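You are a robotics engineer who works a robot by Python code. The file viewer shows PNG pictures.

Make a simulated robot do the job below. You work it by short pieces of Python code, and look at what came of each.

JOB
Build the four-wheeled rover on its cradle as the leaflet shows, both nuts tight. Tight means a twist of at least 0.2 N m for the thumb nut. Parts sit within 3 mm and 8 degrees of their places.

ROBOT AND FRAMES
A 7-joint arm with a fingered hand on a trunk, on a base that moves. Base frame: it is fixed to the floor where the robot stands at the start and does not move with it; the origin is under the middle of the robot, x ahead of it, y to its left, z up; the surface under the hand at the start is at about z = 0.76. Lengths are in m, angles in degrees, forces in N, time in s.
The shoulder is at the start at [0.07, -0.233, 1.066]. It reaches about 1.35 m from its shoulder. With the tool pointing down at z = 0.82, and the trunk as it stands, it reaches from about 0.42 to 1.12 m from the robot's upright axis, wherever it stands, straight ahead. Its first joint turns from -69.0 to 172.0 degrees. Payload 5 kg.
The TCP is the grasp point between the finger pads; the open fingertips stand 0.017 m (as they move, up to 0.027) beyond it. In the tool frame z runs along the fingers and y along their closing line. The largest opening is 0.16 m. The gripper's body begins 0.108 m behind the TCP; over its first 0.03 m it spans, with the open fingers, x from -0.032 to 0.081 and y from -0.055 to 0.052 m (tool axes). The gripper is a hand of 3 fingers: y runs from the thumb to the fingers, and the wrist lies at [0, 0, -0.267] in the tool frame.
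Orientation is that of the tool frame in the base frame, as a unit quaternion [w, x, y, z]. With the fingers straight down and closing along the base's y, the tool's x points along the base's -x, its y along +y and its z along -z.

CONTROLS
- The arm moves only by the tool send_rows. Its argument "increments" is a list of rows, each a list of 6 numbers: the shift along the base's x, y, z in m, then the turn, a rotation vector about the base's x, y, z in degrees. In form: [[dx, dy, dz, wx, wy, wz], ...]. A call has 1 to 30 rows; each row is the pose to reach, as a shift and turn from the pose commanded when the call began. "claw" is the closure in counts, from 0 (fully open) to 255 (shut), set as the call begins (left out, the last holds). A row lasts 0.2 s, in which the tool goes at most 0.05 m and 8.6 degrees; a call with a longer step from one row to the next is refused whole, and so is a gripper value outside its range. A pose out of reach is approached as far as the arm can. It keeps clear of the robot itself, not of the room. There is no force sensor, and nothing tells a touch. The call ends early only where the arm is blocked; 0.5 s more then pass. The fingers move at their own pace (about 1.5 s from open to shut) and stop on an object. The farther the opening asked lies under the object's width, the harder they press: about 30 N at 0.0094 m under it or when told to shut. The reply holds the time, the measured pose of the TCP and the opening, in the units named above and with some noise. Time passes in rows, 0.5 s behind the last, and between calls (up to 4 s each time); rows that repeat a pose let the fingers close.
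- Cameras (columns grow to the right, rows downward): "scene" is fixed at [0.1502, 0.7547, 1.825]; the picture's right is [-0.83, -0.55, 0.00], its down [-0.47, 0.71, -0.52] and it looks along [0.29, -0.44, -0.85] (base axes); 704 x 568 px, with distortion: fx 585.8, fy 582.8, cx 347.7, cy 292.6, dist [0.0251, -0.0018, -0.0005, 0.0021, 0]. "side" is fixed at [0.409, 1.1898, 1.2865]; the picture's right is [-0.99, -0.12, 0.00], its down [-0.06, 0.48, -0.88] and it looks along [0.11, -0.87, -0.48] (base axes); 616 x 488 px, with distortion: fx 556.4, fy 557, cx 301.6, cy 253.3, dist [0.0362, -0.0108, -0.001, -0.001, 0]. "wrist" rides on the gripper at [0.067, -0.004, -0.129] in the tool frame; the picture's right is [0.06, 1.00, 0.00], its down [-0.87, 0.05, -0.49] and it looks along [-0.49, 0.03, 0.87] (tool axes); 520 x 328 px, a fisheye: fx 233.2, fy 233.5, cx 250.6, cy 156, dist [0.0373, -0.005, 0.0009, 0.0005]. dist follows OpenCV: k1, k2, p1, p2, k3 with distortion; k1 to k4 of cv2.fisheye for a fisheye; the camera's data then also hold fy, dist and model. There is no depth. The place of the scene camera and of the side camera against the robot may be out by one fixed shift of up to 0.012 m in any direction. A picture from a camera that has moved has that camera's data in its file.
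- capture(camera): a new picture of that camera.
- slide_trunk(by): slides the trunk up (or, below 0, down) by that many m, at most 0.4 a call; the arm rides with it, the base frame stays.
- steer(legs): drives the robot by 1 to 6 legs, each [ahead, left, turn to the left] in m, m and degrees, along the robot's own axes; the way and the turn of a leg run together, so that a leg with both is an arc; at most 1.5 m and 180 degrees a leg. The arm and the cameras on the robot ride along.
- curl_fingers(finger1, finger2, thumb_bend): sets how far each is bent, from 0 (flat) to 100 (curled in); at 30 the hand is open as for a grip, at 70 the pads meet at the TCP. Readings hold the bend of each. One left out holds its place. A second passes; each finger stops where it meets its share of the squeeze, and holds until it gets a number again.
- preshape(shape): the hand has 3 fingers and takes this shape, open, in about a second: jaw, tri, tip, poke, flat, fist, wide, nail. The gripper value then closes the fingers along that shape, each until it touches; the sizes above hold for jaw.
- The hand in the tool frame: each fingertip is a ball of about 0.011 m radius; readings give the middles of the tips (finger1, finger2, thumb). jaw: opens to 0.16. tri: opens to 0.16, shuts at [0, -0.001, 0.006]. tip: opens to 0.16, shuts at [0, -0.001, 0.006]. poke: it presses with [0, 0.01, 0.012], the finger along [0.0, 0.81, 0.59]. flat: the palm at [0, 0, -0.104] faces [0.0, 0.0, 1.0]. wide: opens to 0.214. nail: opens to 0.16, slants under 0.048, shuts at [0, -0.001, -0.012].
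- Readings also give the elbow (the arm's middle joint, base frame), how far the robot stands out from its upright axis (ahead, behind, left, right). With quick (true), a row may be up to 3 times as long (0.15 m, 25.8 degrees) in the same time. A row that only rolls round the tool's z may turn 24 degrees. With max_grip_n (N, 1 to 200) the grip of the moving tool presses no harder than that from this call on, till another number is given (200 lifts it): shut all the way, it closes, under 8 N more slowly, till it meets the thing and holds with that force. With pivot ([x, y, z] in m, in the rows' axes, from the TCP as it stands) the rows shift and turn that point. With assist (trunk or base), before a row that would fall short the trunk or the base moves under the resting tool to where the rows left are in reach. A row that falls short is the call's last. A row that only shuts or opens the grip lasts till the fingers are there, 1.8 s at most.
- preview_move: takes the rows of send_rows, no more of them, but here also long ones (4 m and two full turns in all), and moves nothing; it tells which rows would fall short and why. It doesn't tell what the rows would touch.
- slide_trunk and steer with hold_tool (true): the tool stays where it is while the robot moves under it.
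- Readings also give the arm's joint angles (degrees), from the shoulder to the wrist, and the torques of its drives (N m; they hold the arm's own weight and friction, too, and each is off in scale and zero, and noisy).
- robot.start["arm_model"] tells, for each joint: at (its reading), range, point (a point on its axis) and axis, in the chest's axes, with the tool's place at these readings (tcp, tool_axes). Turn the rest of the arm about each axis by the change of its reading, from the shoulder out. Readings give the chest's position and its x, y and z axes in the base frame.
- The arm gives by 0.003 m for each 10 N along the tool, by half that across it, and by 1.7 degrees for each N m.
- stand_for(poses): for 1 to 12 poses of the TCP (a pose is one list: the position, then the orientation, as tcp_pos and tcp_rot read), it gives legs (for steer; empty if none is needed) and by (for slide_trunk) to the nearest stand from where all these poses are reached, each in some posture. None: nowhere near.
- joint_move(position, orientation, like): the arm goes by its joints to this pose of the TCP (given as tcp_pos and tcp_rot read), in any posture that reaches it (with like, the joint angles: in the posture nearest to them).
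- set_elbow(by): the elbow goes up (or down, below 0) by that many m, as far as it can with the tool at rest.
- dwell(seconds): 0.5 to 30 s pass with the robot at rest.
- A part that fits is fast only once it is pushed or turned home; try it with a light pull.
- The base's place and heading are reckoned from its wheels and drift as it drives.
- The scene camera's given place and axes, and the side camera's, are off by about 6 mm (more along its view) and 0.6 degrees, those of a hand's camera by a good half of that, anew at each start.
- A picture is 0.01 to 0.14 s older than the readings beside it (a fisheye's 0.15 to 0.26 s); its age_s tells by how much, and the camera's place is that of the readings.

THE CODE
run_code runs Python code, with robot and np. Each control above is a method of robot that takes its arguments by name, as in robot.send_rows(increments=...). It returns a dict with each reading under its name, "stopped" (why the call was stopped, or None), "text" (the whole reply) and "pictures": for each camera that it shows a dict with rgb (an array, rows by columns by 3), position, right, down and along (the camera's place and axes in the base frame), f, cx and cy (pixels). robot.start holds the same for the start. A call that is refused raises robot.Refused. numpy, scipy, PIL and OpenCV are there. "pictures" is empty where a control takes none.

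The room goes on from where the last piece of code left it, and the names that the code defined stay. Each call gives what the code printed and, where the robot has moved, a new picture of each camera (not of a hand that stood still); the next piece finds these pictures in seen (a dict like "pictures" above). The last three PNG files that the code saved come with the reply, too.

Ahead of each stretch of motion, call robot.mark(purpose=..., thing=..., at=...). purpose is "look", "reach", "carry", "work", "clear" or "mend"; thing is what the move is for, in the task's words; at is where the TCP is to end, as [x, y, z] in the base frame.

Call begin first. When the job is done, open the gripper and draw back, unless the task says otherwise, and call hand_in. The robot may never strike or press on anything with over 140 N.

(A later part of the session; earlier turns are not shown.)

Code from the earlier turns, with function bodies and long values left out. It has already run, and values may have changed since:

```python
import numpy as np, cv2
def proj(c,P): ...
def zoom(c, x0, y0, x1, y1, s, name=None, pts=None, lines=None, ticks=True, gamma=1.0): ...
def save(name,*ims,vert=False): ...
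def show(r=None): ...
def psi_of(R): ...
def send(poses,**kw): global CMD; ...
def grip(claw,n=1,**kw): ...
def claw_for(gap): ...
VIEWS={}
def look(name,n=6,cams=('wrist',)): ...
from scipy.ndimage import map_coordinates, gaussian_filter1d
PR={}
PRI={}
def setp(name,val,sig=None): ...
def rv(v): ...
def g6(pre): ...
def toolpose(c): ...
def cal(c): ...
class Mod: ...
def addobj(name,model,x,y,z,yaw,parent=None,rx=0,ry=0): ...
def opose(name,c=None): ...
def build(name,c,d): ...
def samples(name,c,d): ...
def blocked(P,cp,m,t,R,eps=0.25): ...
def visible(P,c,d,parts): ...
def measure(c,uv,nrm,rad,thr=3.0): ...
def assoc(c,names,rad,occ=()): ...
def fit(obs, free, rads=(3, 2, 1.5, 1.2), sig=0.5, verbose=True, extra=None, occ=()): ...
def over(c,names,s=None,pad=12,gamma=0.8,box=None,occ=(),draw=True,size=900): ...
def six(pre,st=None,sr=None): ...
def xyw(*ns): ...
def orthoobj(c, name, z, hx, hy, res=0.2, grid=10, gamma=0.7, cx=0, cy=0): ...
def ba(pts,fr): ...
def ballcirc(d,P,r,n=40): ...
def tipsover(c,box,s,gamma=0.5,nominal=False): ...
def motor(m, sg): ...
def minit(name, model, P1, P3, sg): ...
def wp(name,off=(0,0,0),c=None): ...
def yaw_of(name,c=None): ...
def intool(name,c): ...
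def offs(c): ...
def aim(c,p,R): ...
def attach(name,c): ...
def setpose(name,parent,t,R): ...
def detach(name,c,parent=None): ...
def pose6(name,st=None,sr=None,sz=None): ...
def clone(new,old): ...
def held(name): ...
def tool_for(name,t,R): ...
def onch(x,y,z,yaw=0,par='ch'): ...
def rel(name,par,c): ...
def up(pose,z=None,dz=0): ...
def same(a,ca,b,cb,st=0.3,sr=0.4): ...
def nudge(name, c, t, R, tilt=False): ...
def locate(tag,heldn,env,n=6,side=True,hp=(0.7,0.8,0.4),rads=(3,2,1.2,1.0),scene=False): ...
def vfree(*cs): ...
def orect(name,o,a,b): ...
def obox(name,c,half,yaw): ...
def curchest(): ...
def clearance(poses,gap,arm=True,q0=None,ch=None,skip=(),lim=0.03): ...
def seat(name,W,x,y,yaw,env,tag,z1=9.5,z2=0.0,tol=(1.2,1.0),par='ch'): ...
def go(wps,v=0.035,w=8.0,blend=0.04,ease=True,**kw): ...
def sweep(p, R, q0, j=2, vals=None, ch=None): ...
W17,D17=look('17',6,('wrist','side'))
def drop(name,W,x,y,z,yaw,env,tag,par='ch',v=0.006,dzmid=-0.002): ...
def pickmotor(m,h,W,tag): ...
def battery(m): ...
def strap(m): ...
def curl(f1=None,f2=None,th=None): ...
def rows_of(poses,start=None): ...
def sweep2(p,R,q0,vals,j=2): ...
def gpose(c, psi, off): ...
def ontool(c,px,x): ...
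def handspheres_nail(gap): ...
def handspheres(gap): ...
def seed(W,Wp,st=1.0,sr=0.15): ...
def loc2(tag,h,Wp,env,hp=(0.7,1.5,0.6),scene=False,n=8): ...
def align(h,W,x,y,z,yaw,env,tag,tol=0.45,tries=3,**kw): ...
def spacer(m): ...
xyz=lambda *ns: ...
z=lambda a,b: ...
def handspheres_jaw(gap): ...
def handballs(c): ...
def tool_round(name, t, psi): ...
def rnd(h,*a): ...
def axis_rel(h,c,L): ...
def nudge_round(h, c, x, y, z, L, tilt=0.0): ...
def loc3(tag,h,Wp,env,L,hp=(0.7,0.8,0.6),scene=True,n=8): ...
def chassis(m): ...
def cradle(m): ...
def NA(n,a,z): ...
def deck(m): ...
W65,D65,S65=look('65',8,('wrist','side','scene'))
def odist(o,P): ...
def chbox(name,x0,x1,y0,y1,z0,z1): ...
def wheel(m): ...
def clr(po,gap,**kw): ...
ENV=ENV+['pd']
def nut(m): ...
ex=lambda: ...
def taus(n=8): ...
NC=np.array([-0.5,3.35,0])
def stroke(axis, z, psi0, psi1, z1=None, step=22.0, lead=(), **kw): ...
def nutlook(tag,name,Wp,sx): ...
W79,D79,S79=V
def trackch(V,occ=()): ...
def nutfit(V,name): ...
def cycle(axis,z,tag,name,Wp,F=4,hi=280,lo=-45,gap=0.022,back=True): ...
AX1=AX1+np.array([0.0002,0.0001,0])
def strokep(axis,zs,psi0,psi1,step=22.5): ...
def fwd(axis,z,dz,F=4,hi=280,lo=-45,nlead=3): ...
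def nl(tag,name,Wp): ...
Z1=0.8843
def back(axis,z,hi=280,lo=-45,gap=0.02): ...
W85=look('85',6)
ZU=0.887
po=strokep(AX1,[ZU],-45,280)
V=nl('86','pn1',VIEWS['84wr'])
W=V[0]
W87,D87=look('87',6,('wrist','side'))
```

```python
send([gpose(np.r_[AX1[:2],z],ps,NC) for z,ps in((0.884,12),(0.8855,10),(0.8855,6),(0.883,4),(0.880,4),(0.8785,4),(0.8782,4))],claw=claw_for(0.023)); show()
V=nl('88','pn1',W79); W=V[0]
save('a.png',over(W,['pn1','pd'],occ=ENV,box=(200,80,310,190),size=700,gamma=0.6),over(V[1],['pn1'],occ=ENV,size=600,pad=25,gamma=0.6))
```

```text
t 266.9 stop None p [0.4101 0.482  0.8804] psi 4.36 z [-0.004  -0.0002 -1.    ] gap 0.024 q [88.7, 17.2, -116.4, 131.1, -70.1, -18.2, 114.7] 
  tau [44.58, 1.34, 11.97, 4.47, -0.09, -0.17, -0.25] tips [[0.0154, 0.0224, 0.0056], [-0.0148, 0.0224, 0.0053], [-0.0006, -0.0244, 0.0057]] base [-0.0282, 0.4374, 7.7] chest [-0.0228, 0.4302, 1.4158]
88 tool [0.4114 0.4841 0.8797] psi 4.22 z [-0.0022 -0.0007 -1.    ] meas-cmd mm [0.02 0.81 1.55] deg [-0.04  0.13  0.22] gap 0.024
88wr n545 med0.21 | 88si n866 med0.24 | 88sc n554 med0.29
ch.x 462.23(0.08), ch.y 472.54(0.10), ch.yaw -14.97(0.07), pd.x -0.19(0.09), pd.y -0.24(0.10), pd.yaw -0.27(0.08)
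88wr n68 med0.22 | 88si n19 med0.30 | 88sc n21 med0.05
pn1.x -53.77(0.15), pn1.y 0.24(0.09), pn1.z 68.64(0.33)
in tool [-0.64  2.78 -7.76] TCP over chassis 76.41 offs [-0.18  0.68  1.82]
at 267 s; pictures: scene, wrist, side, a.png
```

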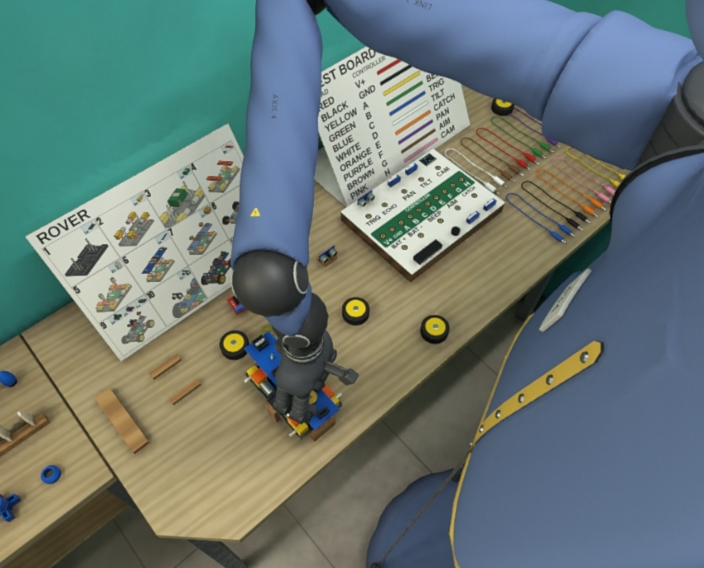

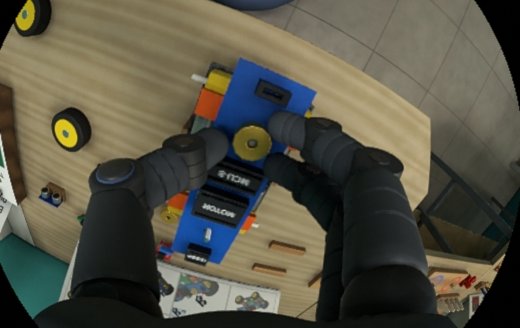

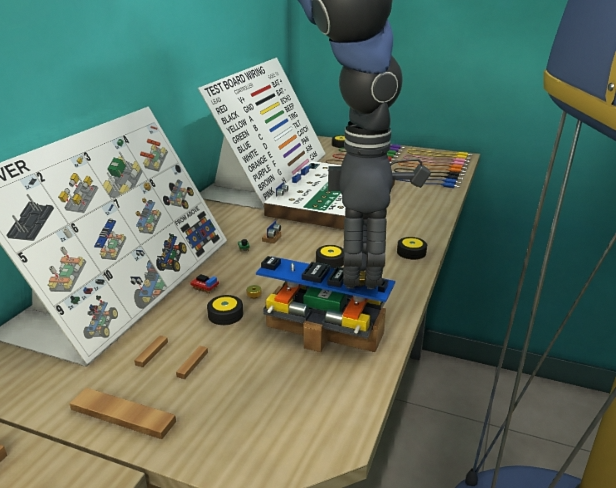

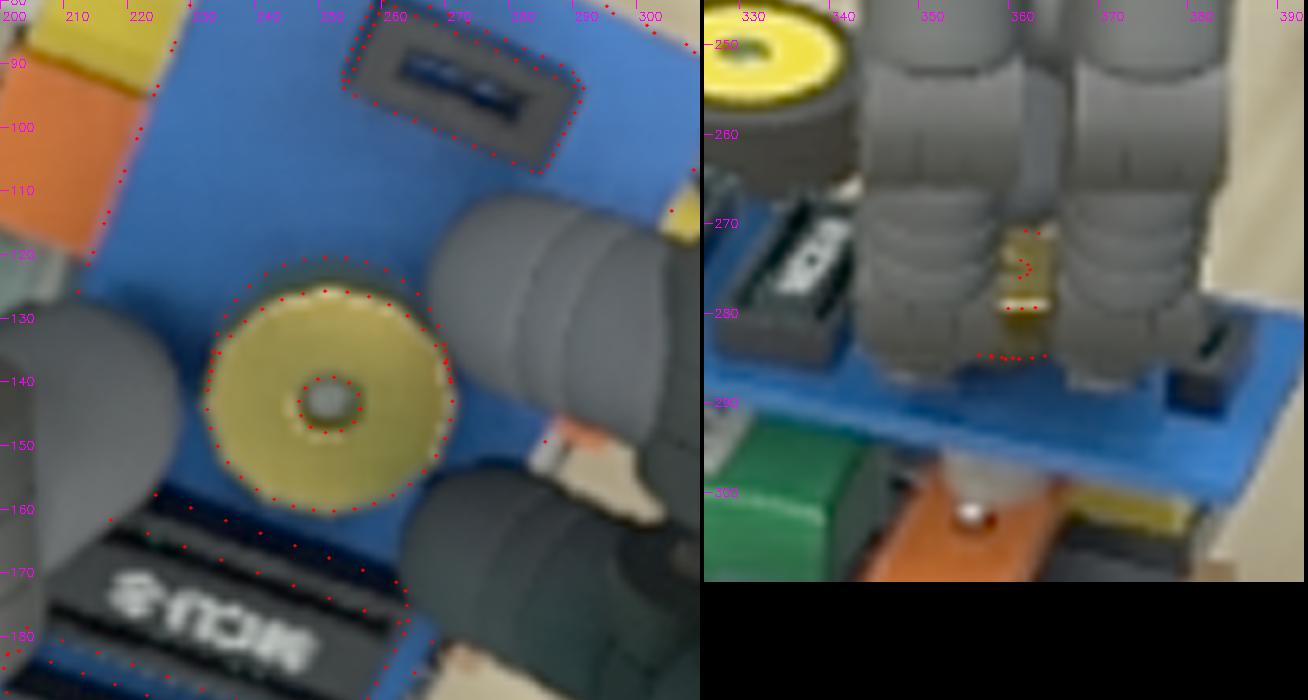

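```python
W88=W
ZS=0.8772
send([gpose(np.r_[AX1[:2],ZS],4,NC)]*4,claw=255,max_grip_n=18); show()
Wa=look('89',6)
send([gpose(np.r_[AX1[:2],ZS],ps,NC) for ps in(1,-3,-7,-11,-14)]); show()
Wb,Db=look('90',6,('wrist','side'))
save('a.png',zoom(Wa,205,95,295,185,7,gamma=0.7),zoom(Wb,205,95,295,185,7,gamma=0.7))
```

```text
t 267.9 stop None p [0.4108 0.4817 0.8784] psi 4.24 z [-0.004  -0.0001 -1.    ] gap 0.0172 q [88.6, 17.2, -116.5, 131.1, -70.1, -18.3, 114.6] 
  tau [46.1, 0.68, 13.44, 4.13, -0.28, -0.26, -0.19] tips [[0.0148, 0.0181, 0.0064], [-0.0149, 0.0184, 0.0052], [0.0008, -0.0178, 0.0047]] base [-0.0282, 0.4374, 7.7] chest [-0.0227, 0.43, 1.4157]
89 tool [0.4111 0.4816 0.8789] psi 4.20 z [-0.0029  0.0013 -1.    ] meas-cmd mm [-0.26 -1.66  1.72] deg [0.07 0.16 0.2 ] gap 0.0172
t 269.3 stop None p [0.408  0.4828 0.8801] psi -13.78 z [-0.0022 -0.0017 -1.    ] gap 0.0169 q [88.7, 17.2, -115.7, 131.5, -70.8, -17.9, 133.3] 
  tau [47.44, 3.63, 12.8, 1.8, -1.26, -1.11, -0.08] tips [[0.015, 0.0154, 0.0058], [-0.0143, 0.0197, 0.0062], [-0.0001, -0.0169, 0.0038]] base [-0.0282, 0.4374, 7.7] chest [-0.0233, 0.4314, 1.4129]
90 tool [0.4095 0.4838 0.8792] psi -13.80 z [-0.0035  0.0005 -1.    ] meas-cmd mm [-0.78  0.64  1.96] deg [0.03 0.2  0.2 ] gap 0.0169
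at 269 s; pictures: scene, wrist, side, a.png
```

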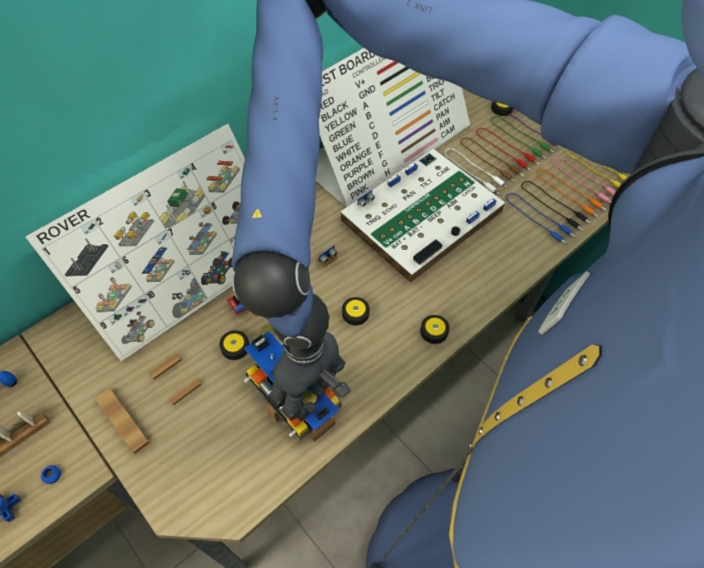

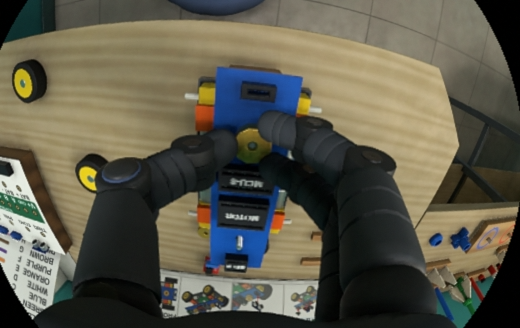

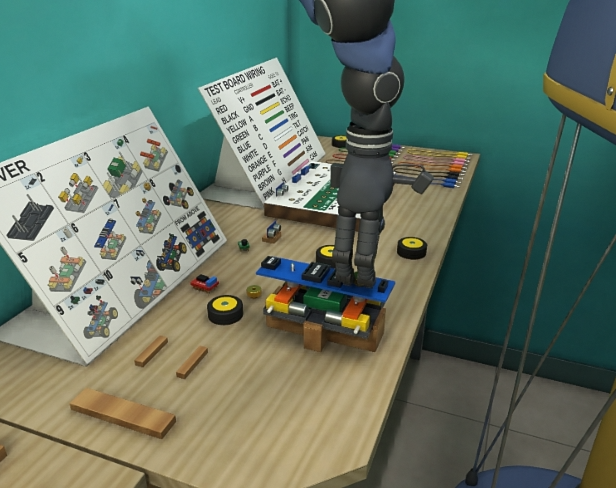

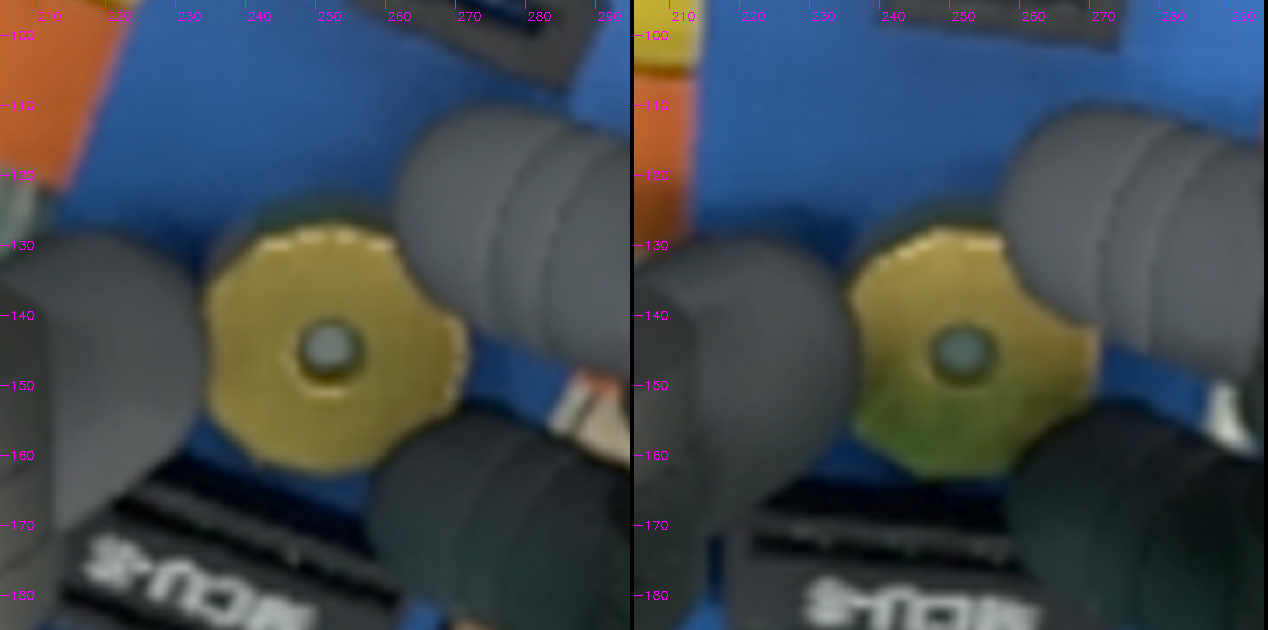

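```python
def nutangle(c,name,plot=False):
    # angle of the twelve-sided top, against the chassis, from the radial place of its edge
    d=cal(c); t,R=opose(name,c); Rc=opose('ch')[1]; th=np.radians(np.arange(0,360,1.5)); rr=np.arange(10.5,15,0.05)
    U=np.stack([np.cos(th),np.sin(th),0*th],1)@Rc.T
    P=t+U[:,None]*rr[None,:,None]*1e-3; uv=proj(d,P).astype(np.float32)
    im=cv2.remap(c['rgb'].astype(np.float32),uv[...,0],uv[...,1],cv2.INTER_CUBIC); f=(im[...,0]+im[...,1])/2-0.6*im[...,2]
    g=-gaussian_filter1d(f,5,axis=1,order=1); j=g.argmax(1); r=rr[j]
    vis=visible(t+U*0.0128,c,d,[])&(np.abs(r-12.7)<1.2)
    A=np.c_[np.ones_like(th),np.cos(th),np.sin(th),np.cos(2*th),np.sin(2*th),np.cos(12*th),np.sin(12*th)]
    w=vis*1.0
    for it in range(4):
        x=np.linalg.lstsq(np.r_[A*w[:,None],np.diag([0,.3,.3,1,1,0,0])],np.r_[r*w,np.zeros(7)],rcond=None)[0]; e=r-A@x; w=vis/np.sqrt(1+(e/0.15)**2)
    return round(float(np.degrees(np.arctan2(x[6],x[5]))/12%30),1),round(float(np.hypot(x[5],x[6])),3),int(vis.sum())
for c,wp_ in((Wa,W88),(Wb,W88)):
    seed(c,wp_,1.5); fit([(c,ENV)],vfree(c),rads=(3,2,1.2),verbose=False,occ=['pn1'])
for n in('78','80','81','82','84','86','87','88','89','90'):
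    c=VIEWS[n+'wr']; clone('tmp','pn1'); PR['tmp.z']={'78':71.9,'80':71.4,'81':70.8,'82':70.1,'84':68.7}.get(n,68.2)
    for k in 'xyz': PRI['tmp.'+k]=(PR['tmp.'+k],1.0 if k!='z' else 0.05)
    fit([(c,['tmp'])],xyz('tmp'),rads=(2,1.2),verbose=False); print(n,nutangle(c,'tmp'),round(psi_of(toolpose(c)[1]),1))
```

```text
78 (19.8, 0.122, 222) -105.4
80 (1.8, 0.133, 238) -80.2
81 (22.3, 0.156, 222) -80.1
82 (17.4, 0.171, 204) -80.2
84 (13.5, 0.125, 209) -79.9
86 (3.8, 0.119, 106) -80.0
87 (23.1, 0.136, 80) 12.7
88 (22.1, 0.157, 240) 4.3
89 (21.7, 0.103, 146) 4.2
90 (16.3, 0.138, 127) -12.4
at 269 s; pictures: none, as the robot has not moved
```

```python
send([gpose(np.r_[AX1[:2],ZS],ps,NC) for ps in(-14,-14,-16,-19,-22)],claw=255,max_grip_n=28); show()
def nang(tag,name,Wp,z=68.2):
    c,D=look(tag,6,('wrist','side')); seed(c,Wp,1.5); fit([(c,ENV)],vfree(c),rads=(3,2,1.2),verbose=False,occ=[name])
    clone('tmp',name); PR['tmp.z']=z
    for k in 'xyz': PRI['tmp.'+k]=(PR['tmp.'+k],1.0 if k!='z' else 0.05)
    fit([(c,['tmp'])],xyz('tmp'),rads=(2,1.2),verbose=False); print('nut angle',nutangle(c,'tmp'),'hand to chassis %.1f'%psi_of(toolpose(c)[1]),'TCP over chassis %.1f'%(toolpose(c)[0][2]*1e3-PR['ch.z']))
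    save('a.png',zoom(c,205,95,295,185,7,gamma=0.7),zoom(D,250,240,400,360,5)); return c
Wc=nang('91','pn1',W88)
```

```text
t 270.7 stop None p [0.4075 0.4849 0.8831] psi -21.68 z [-0.0055  0.0031 -1.    ] gap 0.0123 q [88.4, 17.2, -115.8, 131.2, -70.8, -18.1, 141.0] 
  tau [41.73, 3.18, 8.49, 2.12, -0.8, -0.24, -0.02] tips [[0.0151, 0.0123, 0.005], [-0.0159, 0.015, 0.005], [-0.0006, -0.0089, 0.0013]] base [-0.0282, 0.4374, 7.7] chest [-0.0241, 0.4321, 1.4187]
91 tool [0.4083 0.4841 0.8834] psi -21.78 z [-0.0024  0.0007 -1.    ] meas-cmd mm [-1.56  0.86  6.23] deg [0.04 0.14 0.22] gap 0.0123
nut angle (16.2, 0.205, 71) hand to chassis -21.6 TCP over chassis 78.8
at 271 s; pictures: scene, wrist, side, a.png
```

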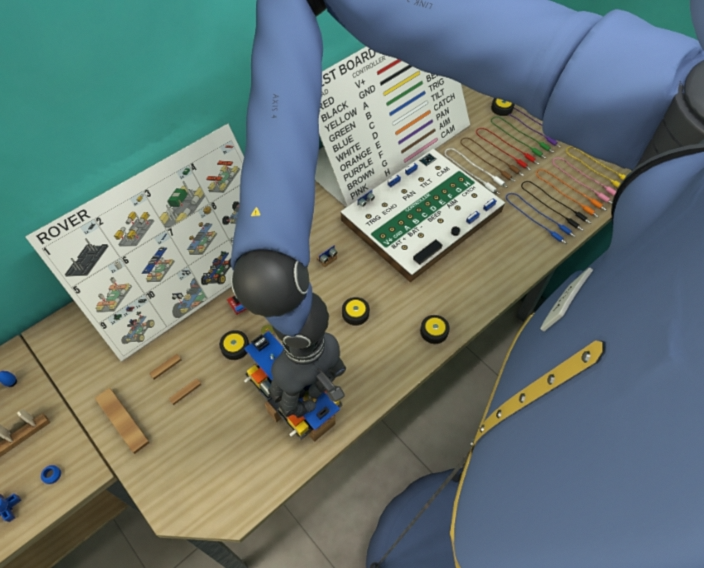

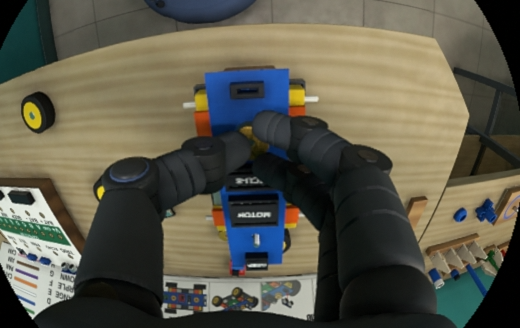

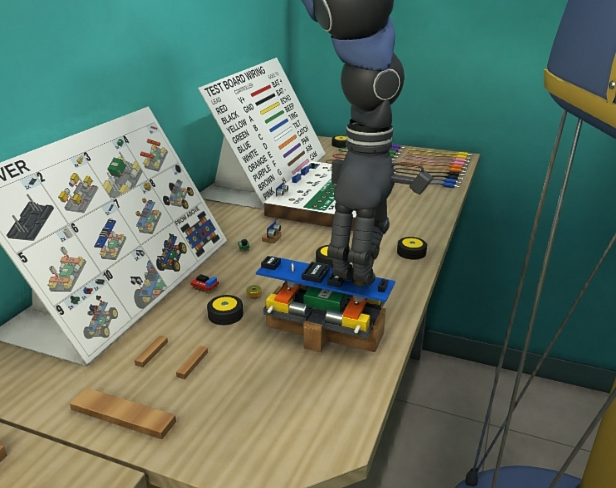

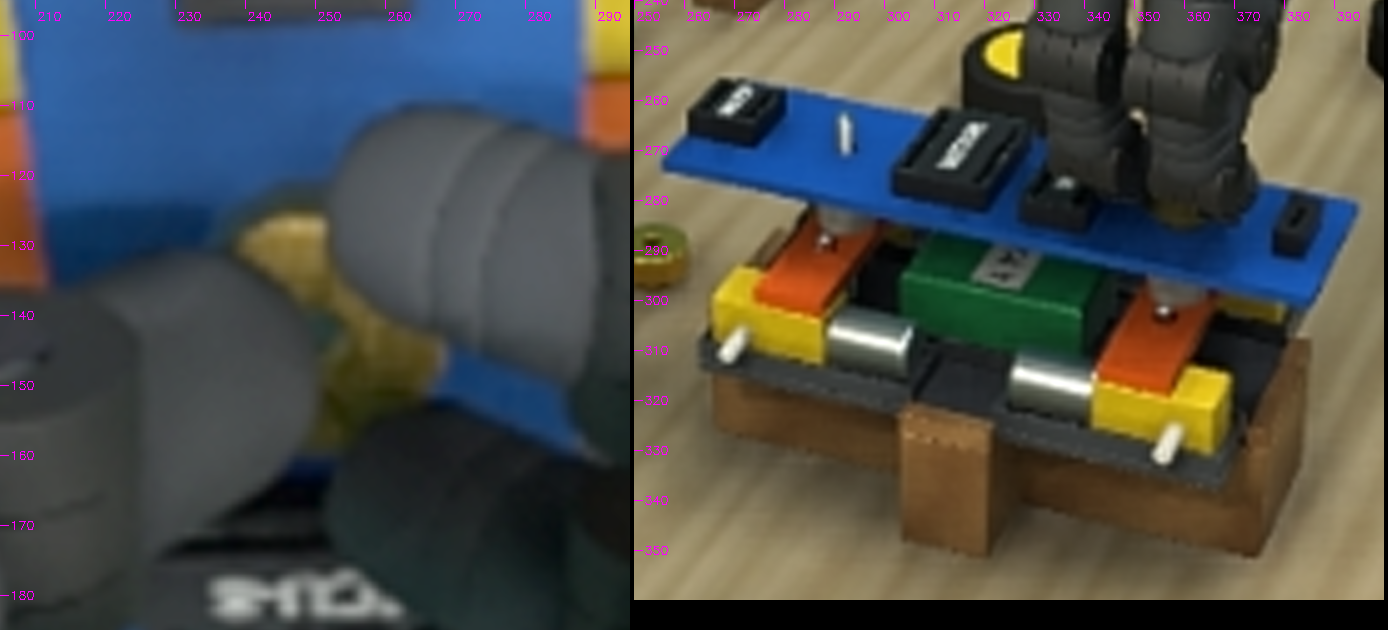

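```python
ZS=0.8746
send([gpose(np.r_[AX1[:2],z],ps,NC) for z,ps in((0.880,-22),(0.882,-22),(0.882,-14),(0.881,-4),(0.879,2.5),(0.8765,2.5),(0.875,2.5),(ZS,2.5))],claw=claw_for(0.023),max_grip_n=25); show()
V=nl('92','pn1',W88); W=V[0]; print(nutangle(W,'pn1'))
save('a.png',over(W,['pn1','pd'],occ=ENV,box=(200,80,310,190),size=700,gamma=0.6),over(V[1],['pn1'],occ=ENV,size=600,pad=25,gamma=0.6))
```

```text
t 272.5 stop None p [0.411  0.4828 0.8769] psi 2.64 z [-0.0001  0.004  -1.    ] gap 0.0237 q [88.6, 17.1, -117.0, 130.9, -69.5, -18.7, 116.0] 
  tau [44.75, 1.66, 12.47, 4.34, -0.16, -0.13, -0.24] tips [[0.0149, 0.0224, 0.0059], [-0.0158, 0.0217, 0.0058], [0.001, -0.0241, 0.0049]] base [-0.0282, 0.4374, 7.7] chest [-0.0215, 0.4309, 1.4172]
92 tool [0.4108 0.4836 0.8753] psi 2.43 z [-0.0009  0.0037 -1.    ] meas-cmd mm [-0.47  0.39  0.66] deg [ 0.21  0.05 -0.07] gap 0.0237
92wr n569 med0.20 | 92si n863 med0.23 | 92sc n533 med0.29
ch.x 462.34(0.08), ch.y 472.20(0.10), ch.yaw -14.85(0.07), pd.x -0.15(0.10), pd.y -0.41(0.10), pd.yaw -0.21(0.07)
92wr n69 med0.21 | 92si n20 med0.36 | 92sc n25 med0.10
pn1.x -53.86(0.14), pn1.y 0.30(0.08), pn1.z 68.73(0.28)
in tool [-0.72  2.45 -3.59] TCP over chassis 72.31 offs [-0.11  0.63  1.32]
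(11.9, 0.164, 240)
at 276 s; pictures: scene, wrist, side, a.png
```

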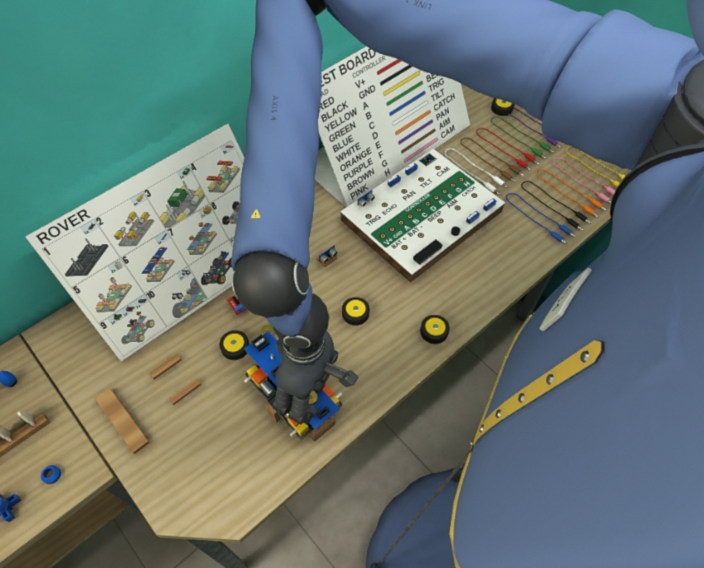

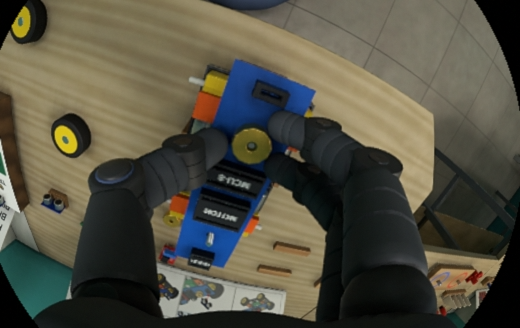

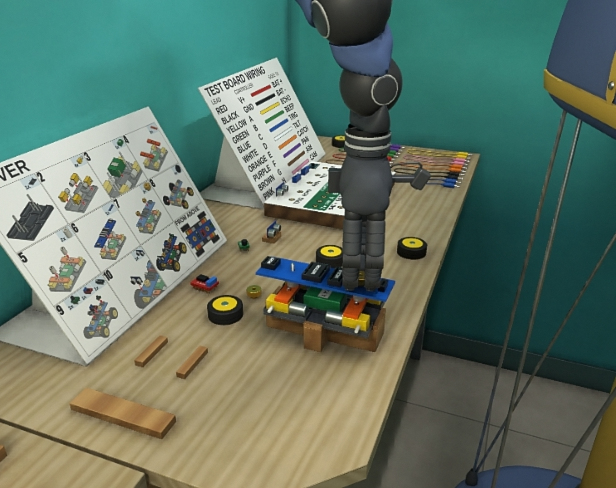

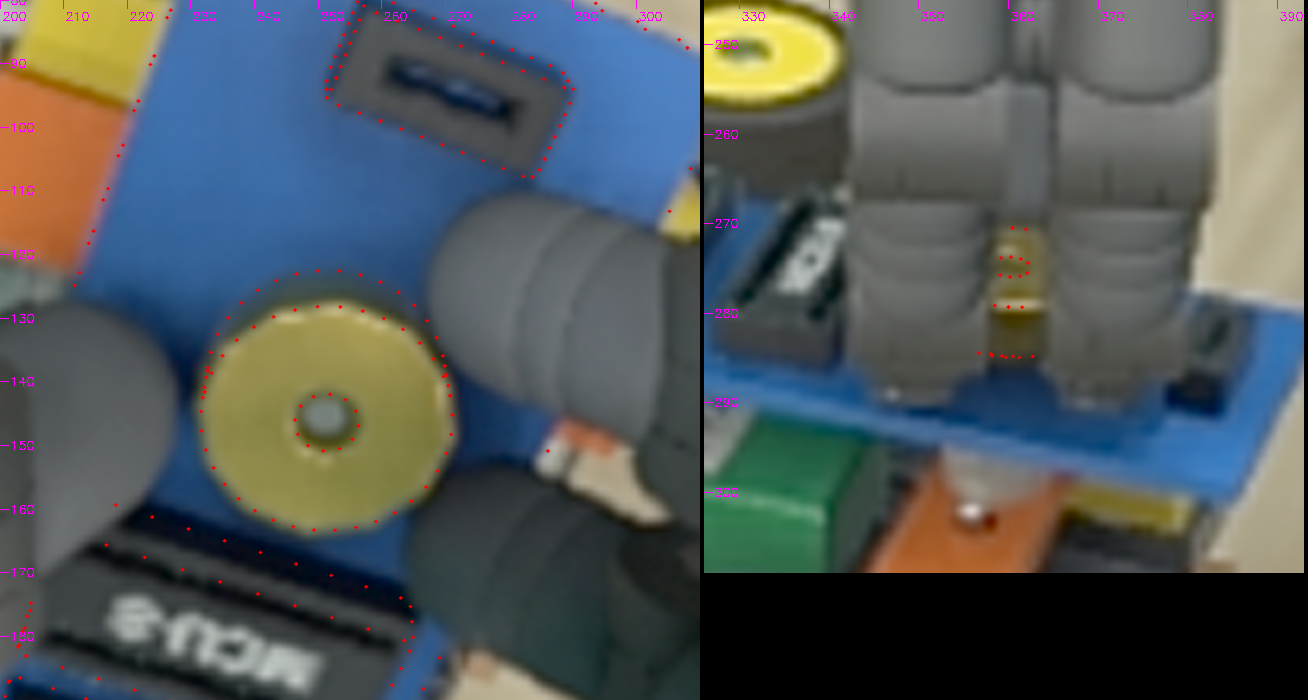

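```python
W92=W
send([gpose(np.r_[AX1[:2],ZS],ps,NC) for ps in(2.5,2.5,2.5,2.5,0,-4,-8,-12,-15,-16.5)],claw=255,max_grip_n=25); show()
Wc=nang('93','pn1',W92,68.6)
```

```text
t 280.2 stop None p [0.4086 0.48   0.8808] psi -15.99 z [-0.0048 -0.0195 -0.9998] gap 0.0096 q [88.2, 16.8, -115.7, 130.8, -71.7, -17.5, 135.4] 
  tau [38.57, -0.99, 11.96, 1.71, 2.59, -0.98, 0.09] tips [[0.0148, 0.0176, 0.0069], [-0.0154, 0.0114, 0.0053], [-0.0008, -0.0057, -0.0012]] base [-0.0282, 0.4374, 7.7] chest [-0.0238, 0.4298, 1.4167]
93 tool [0.4098 0.4807 0.8802] psi -16.00 z [-0.0055 -0.0172 -0.9998] meas-cmd mm [-0.39 -2.5   5.61] deg [-0.98  0.32  0.5 ] gap 0.0096
nut angle (28.8, 0.422, 36) hand to chassis -15.9 TCP over chassis 73.2
at 280 s; pictures: scene, wrist, side, a.png
```

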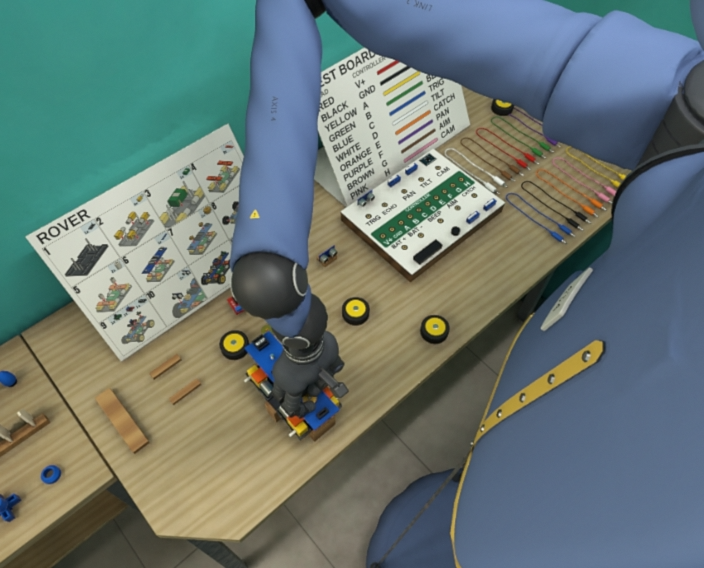

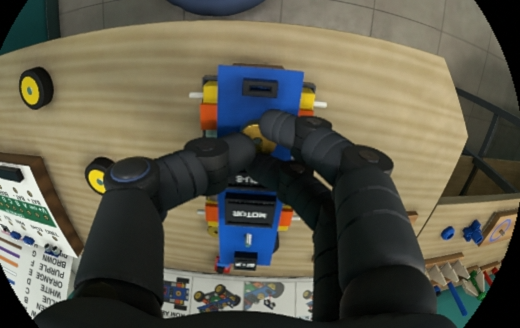

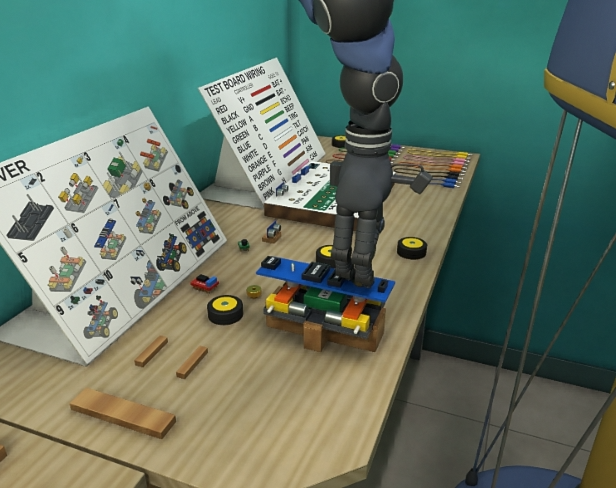

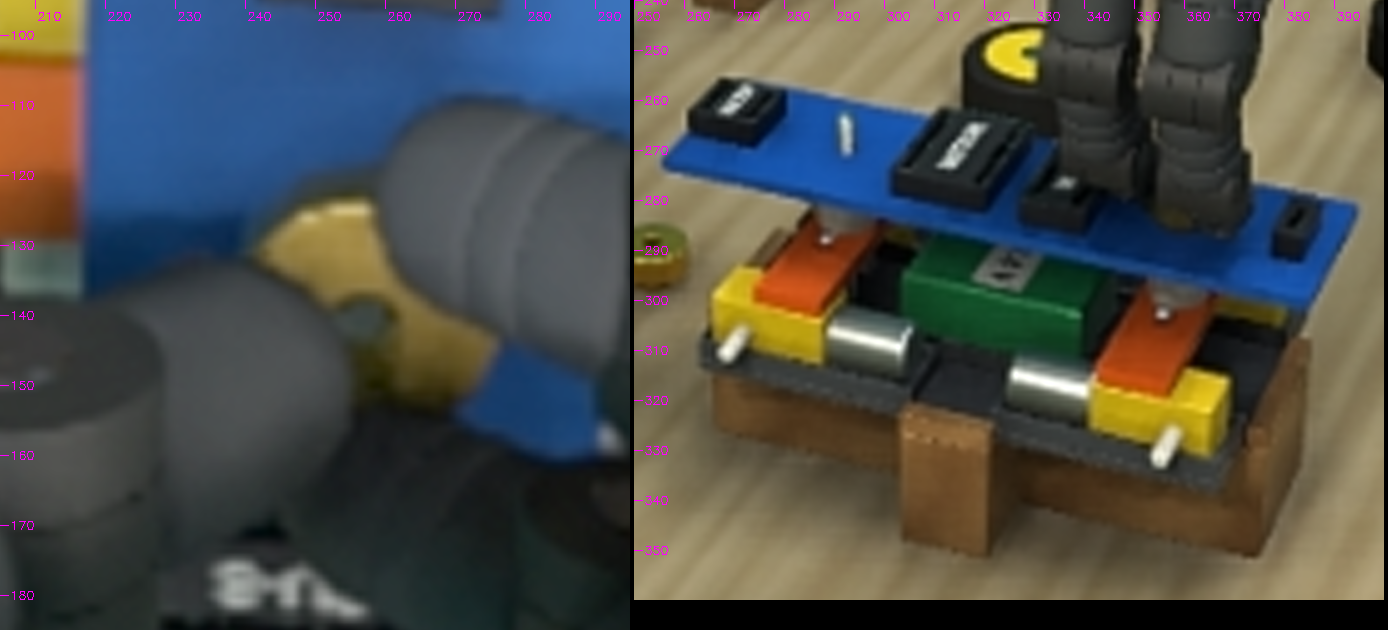

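```python
send([gpose(np.r_[AX1[:2],z],ps,NC) for z,ps in((0.878,-16.5),(0.881,-16.5),(0.883,-16.5),(0.884,-16.5),(0.884,-16.5))],claw=claw_for(0.024)); show()
V=nl('94','pn1',W92); W=V[0]; print(nutangle(W,'pn1'))
save('a.png',over(W,['pn1','pd'],occ=ENV,box=(200,80,310,190),size=700,gamma=0.6),zoom(V[1],250,240,400,360,5))
```

```text
t 281.3 stop None p [0.409  0.4811 0.8855] psi -16.55 z [-0.0045 -0.0034 -1.    ] gap 0.025 q [88.9, 17.3, -115.6, 131.6, -70.9, -17.6, 136.0] 
  tau [44.6, 2.0, 12.75, 4.56, -0.19, -0.18, -0.23] tips [[0.0147, 0.0227, 0.0057], [-0.0151, 0.0238, 0.0072], [-0.0001, -0.0254, 0.0052]] base [-0.0282, 0.4375, 7.7] chest [-0.0224, 0.4305, 1.4157]
94 tool [0.4088 0.4831 0.8852] psi -16.54 z [-0.0033 -0.001  -1.    ] meas-cmd mm [-1.35 -0.13  1.2 ] deg [-0.05  0.19 -0.04] gap 0.025
94wr n577 med0.24 | 94si n863 med0.21 | 94sc n485 med0.27
ch.x 462.22(0.08), ch.y 472.95(0.10), ch.yaw -15.65(0.07), pd.x 0.24(0.10), pd.y -0.76(0.09), pd.yaw -0.00(0.07)
94wr n62 med0.25 | 94si n9 med0.36 | 94sc n48 med0.17
pn1.x -53.93(0.20), pn1.y 0.08(0.08), pn1.z 69.30(0.44)
in tool [ -0.87   3.74 -11.48] TCP over chassis 80.79 offs [-0.08  0.57  0.4 ]
(30.0, 0.189, 226)
at 281 s; pictures: scene, wrist, side, a.png
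```

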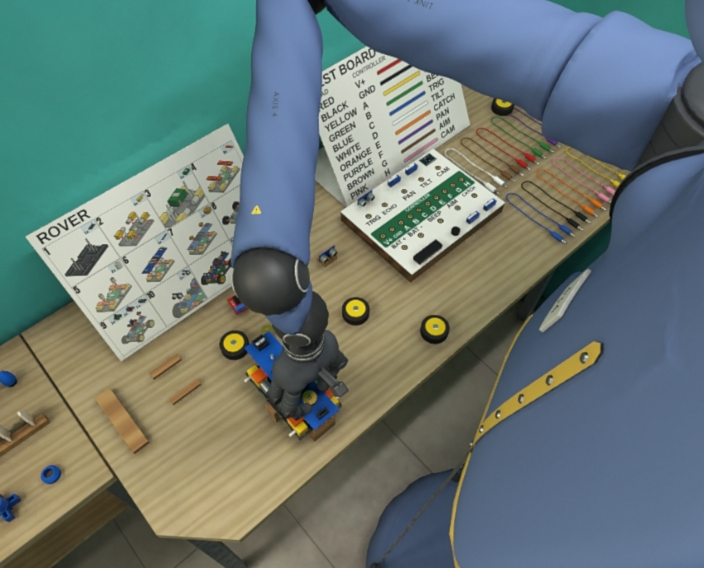

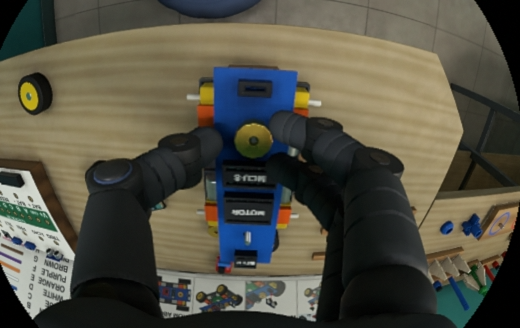

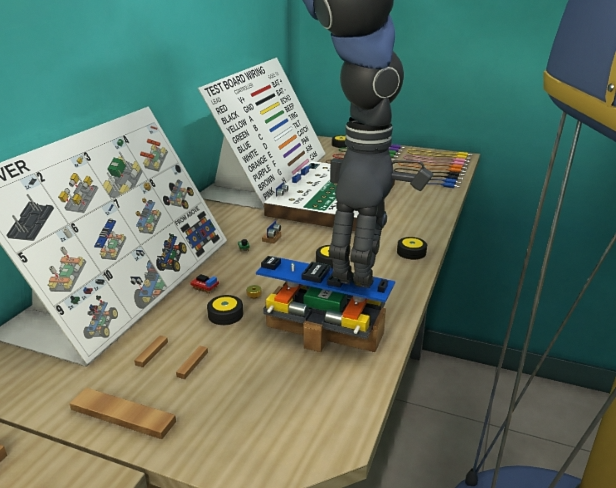

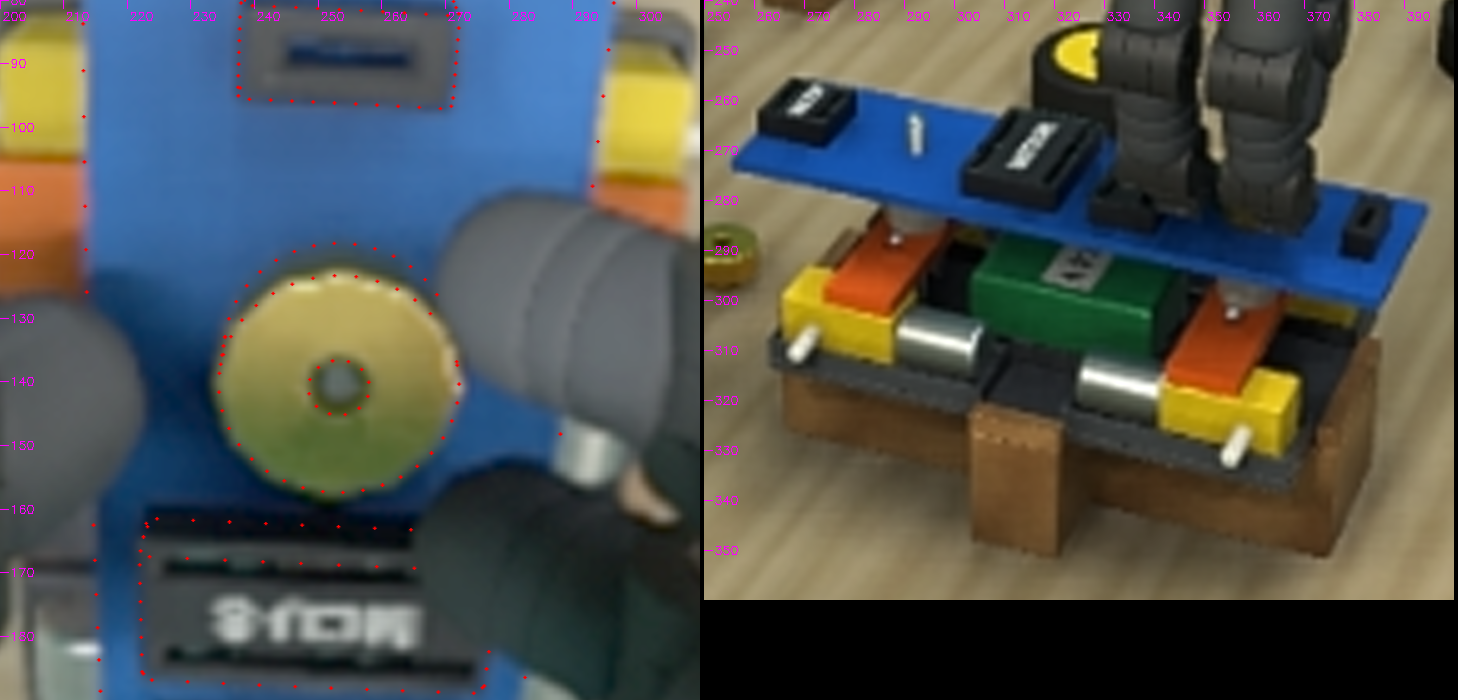

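```python
W94=W
W66,W67,W68=VIEWS['66wr'],VIEWS['67wr'],VIEWS['68wr']
save('a.png',orthoobj(W66,'dk',8.8,110,32,res=0.15,grid=5,gamma=0.55),orthoobj(W65,'dk',8.8,110,32,res=0.15,grid=5,gamma=0.55),vert=True)
save('b.png',orthoobj(W94,'pd',8.8,110,32,res=0.15,grid=5,gamma=0.55),orthoobj(W17,'dk',8.8,110,32,res=0.15,grid=5,gamma=0.55),orthoobj(VIEWS['74wr'],'pd',8.8,110,32,res=0.15,grid=5,gamma=0.55),vert=True)
```

```text
at 281 s; pictures: a.png, b.png
```

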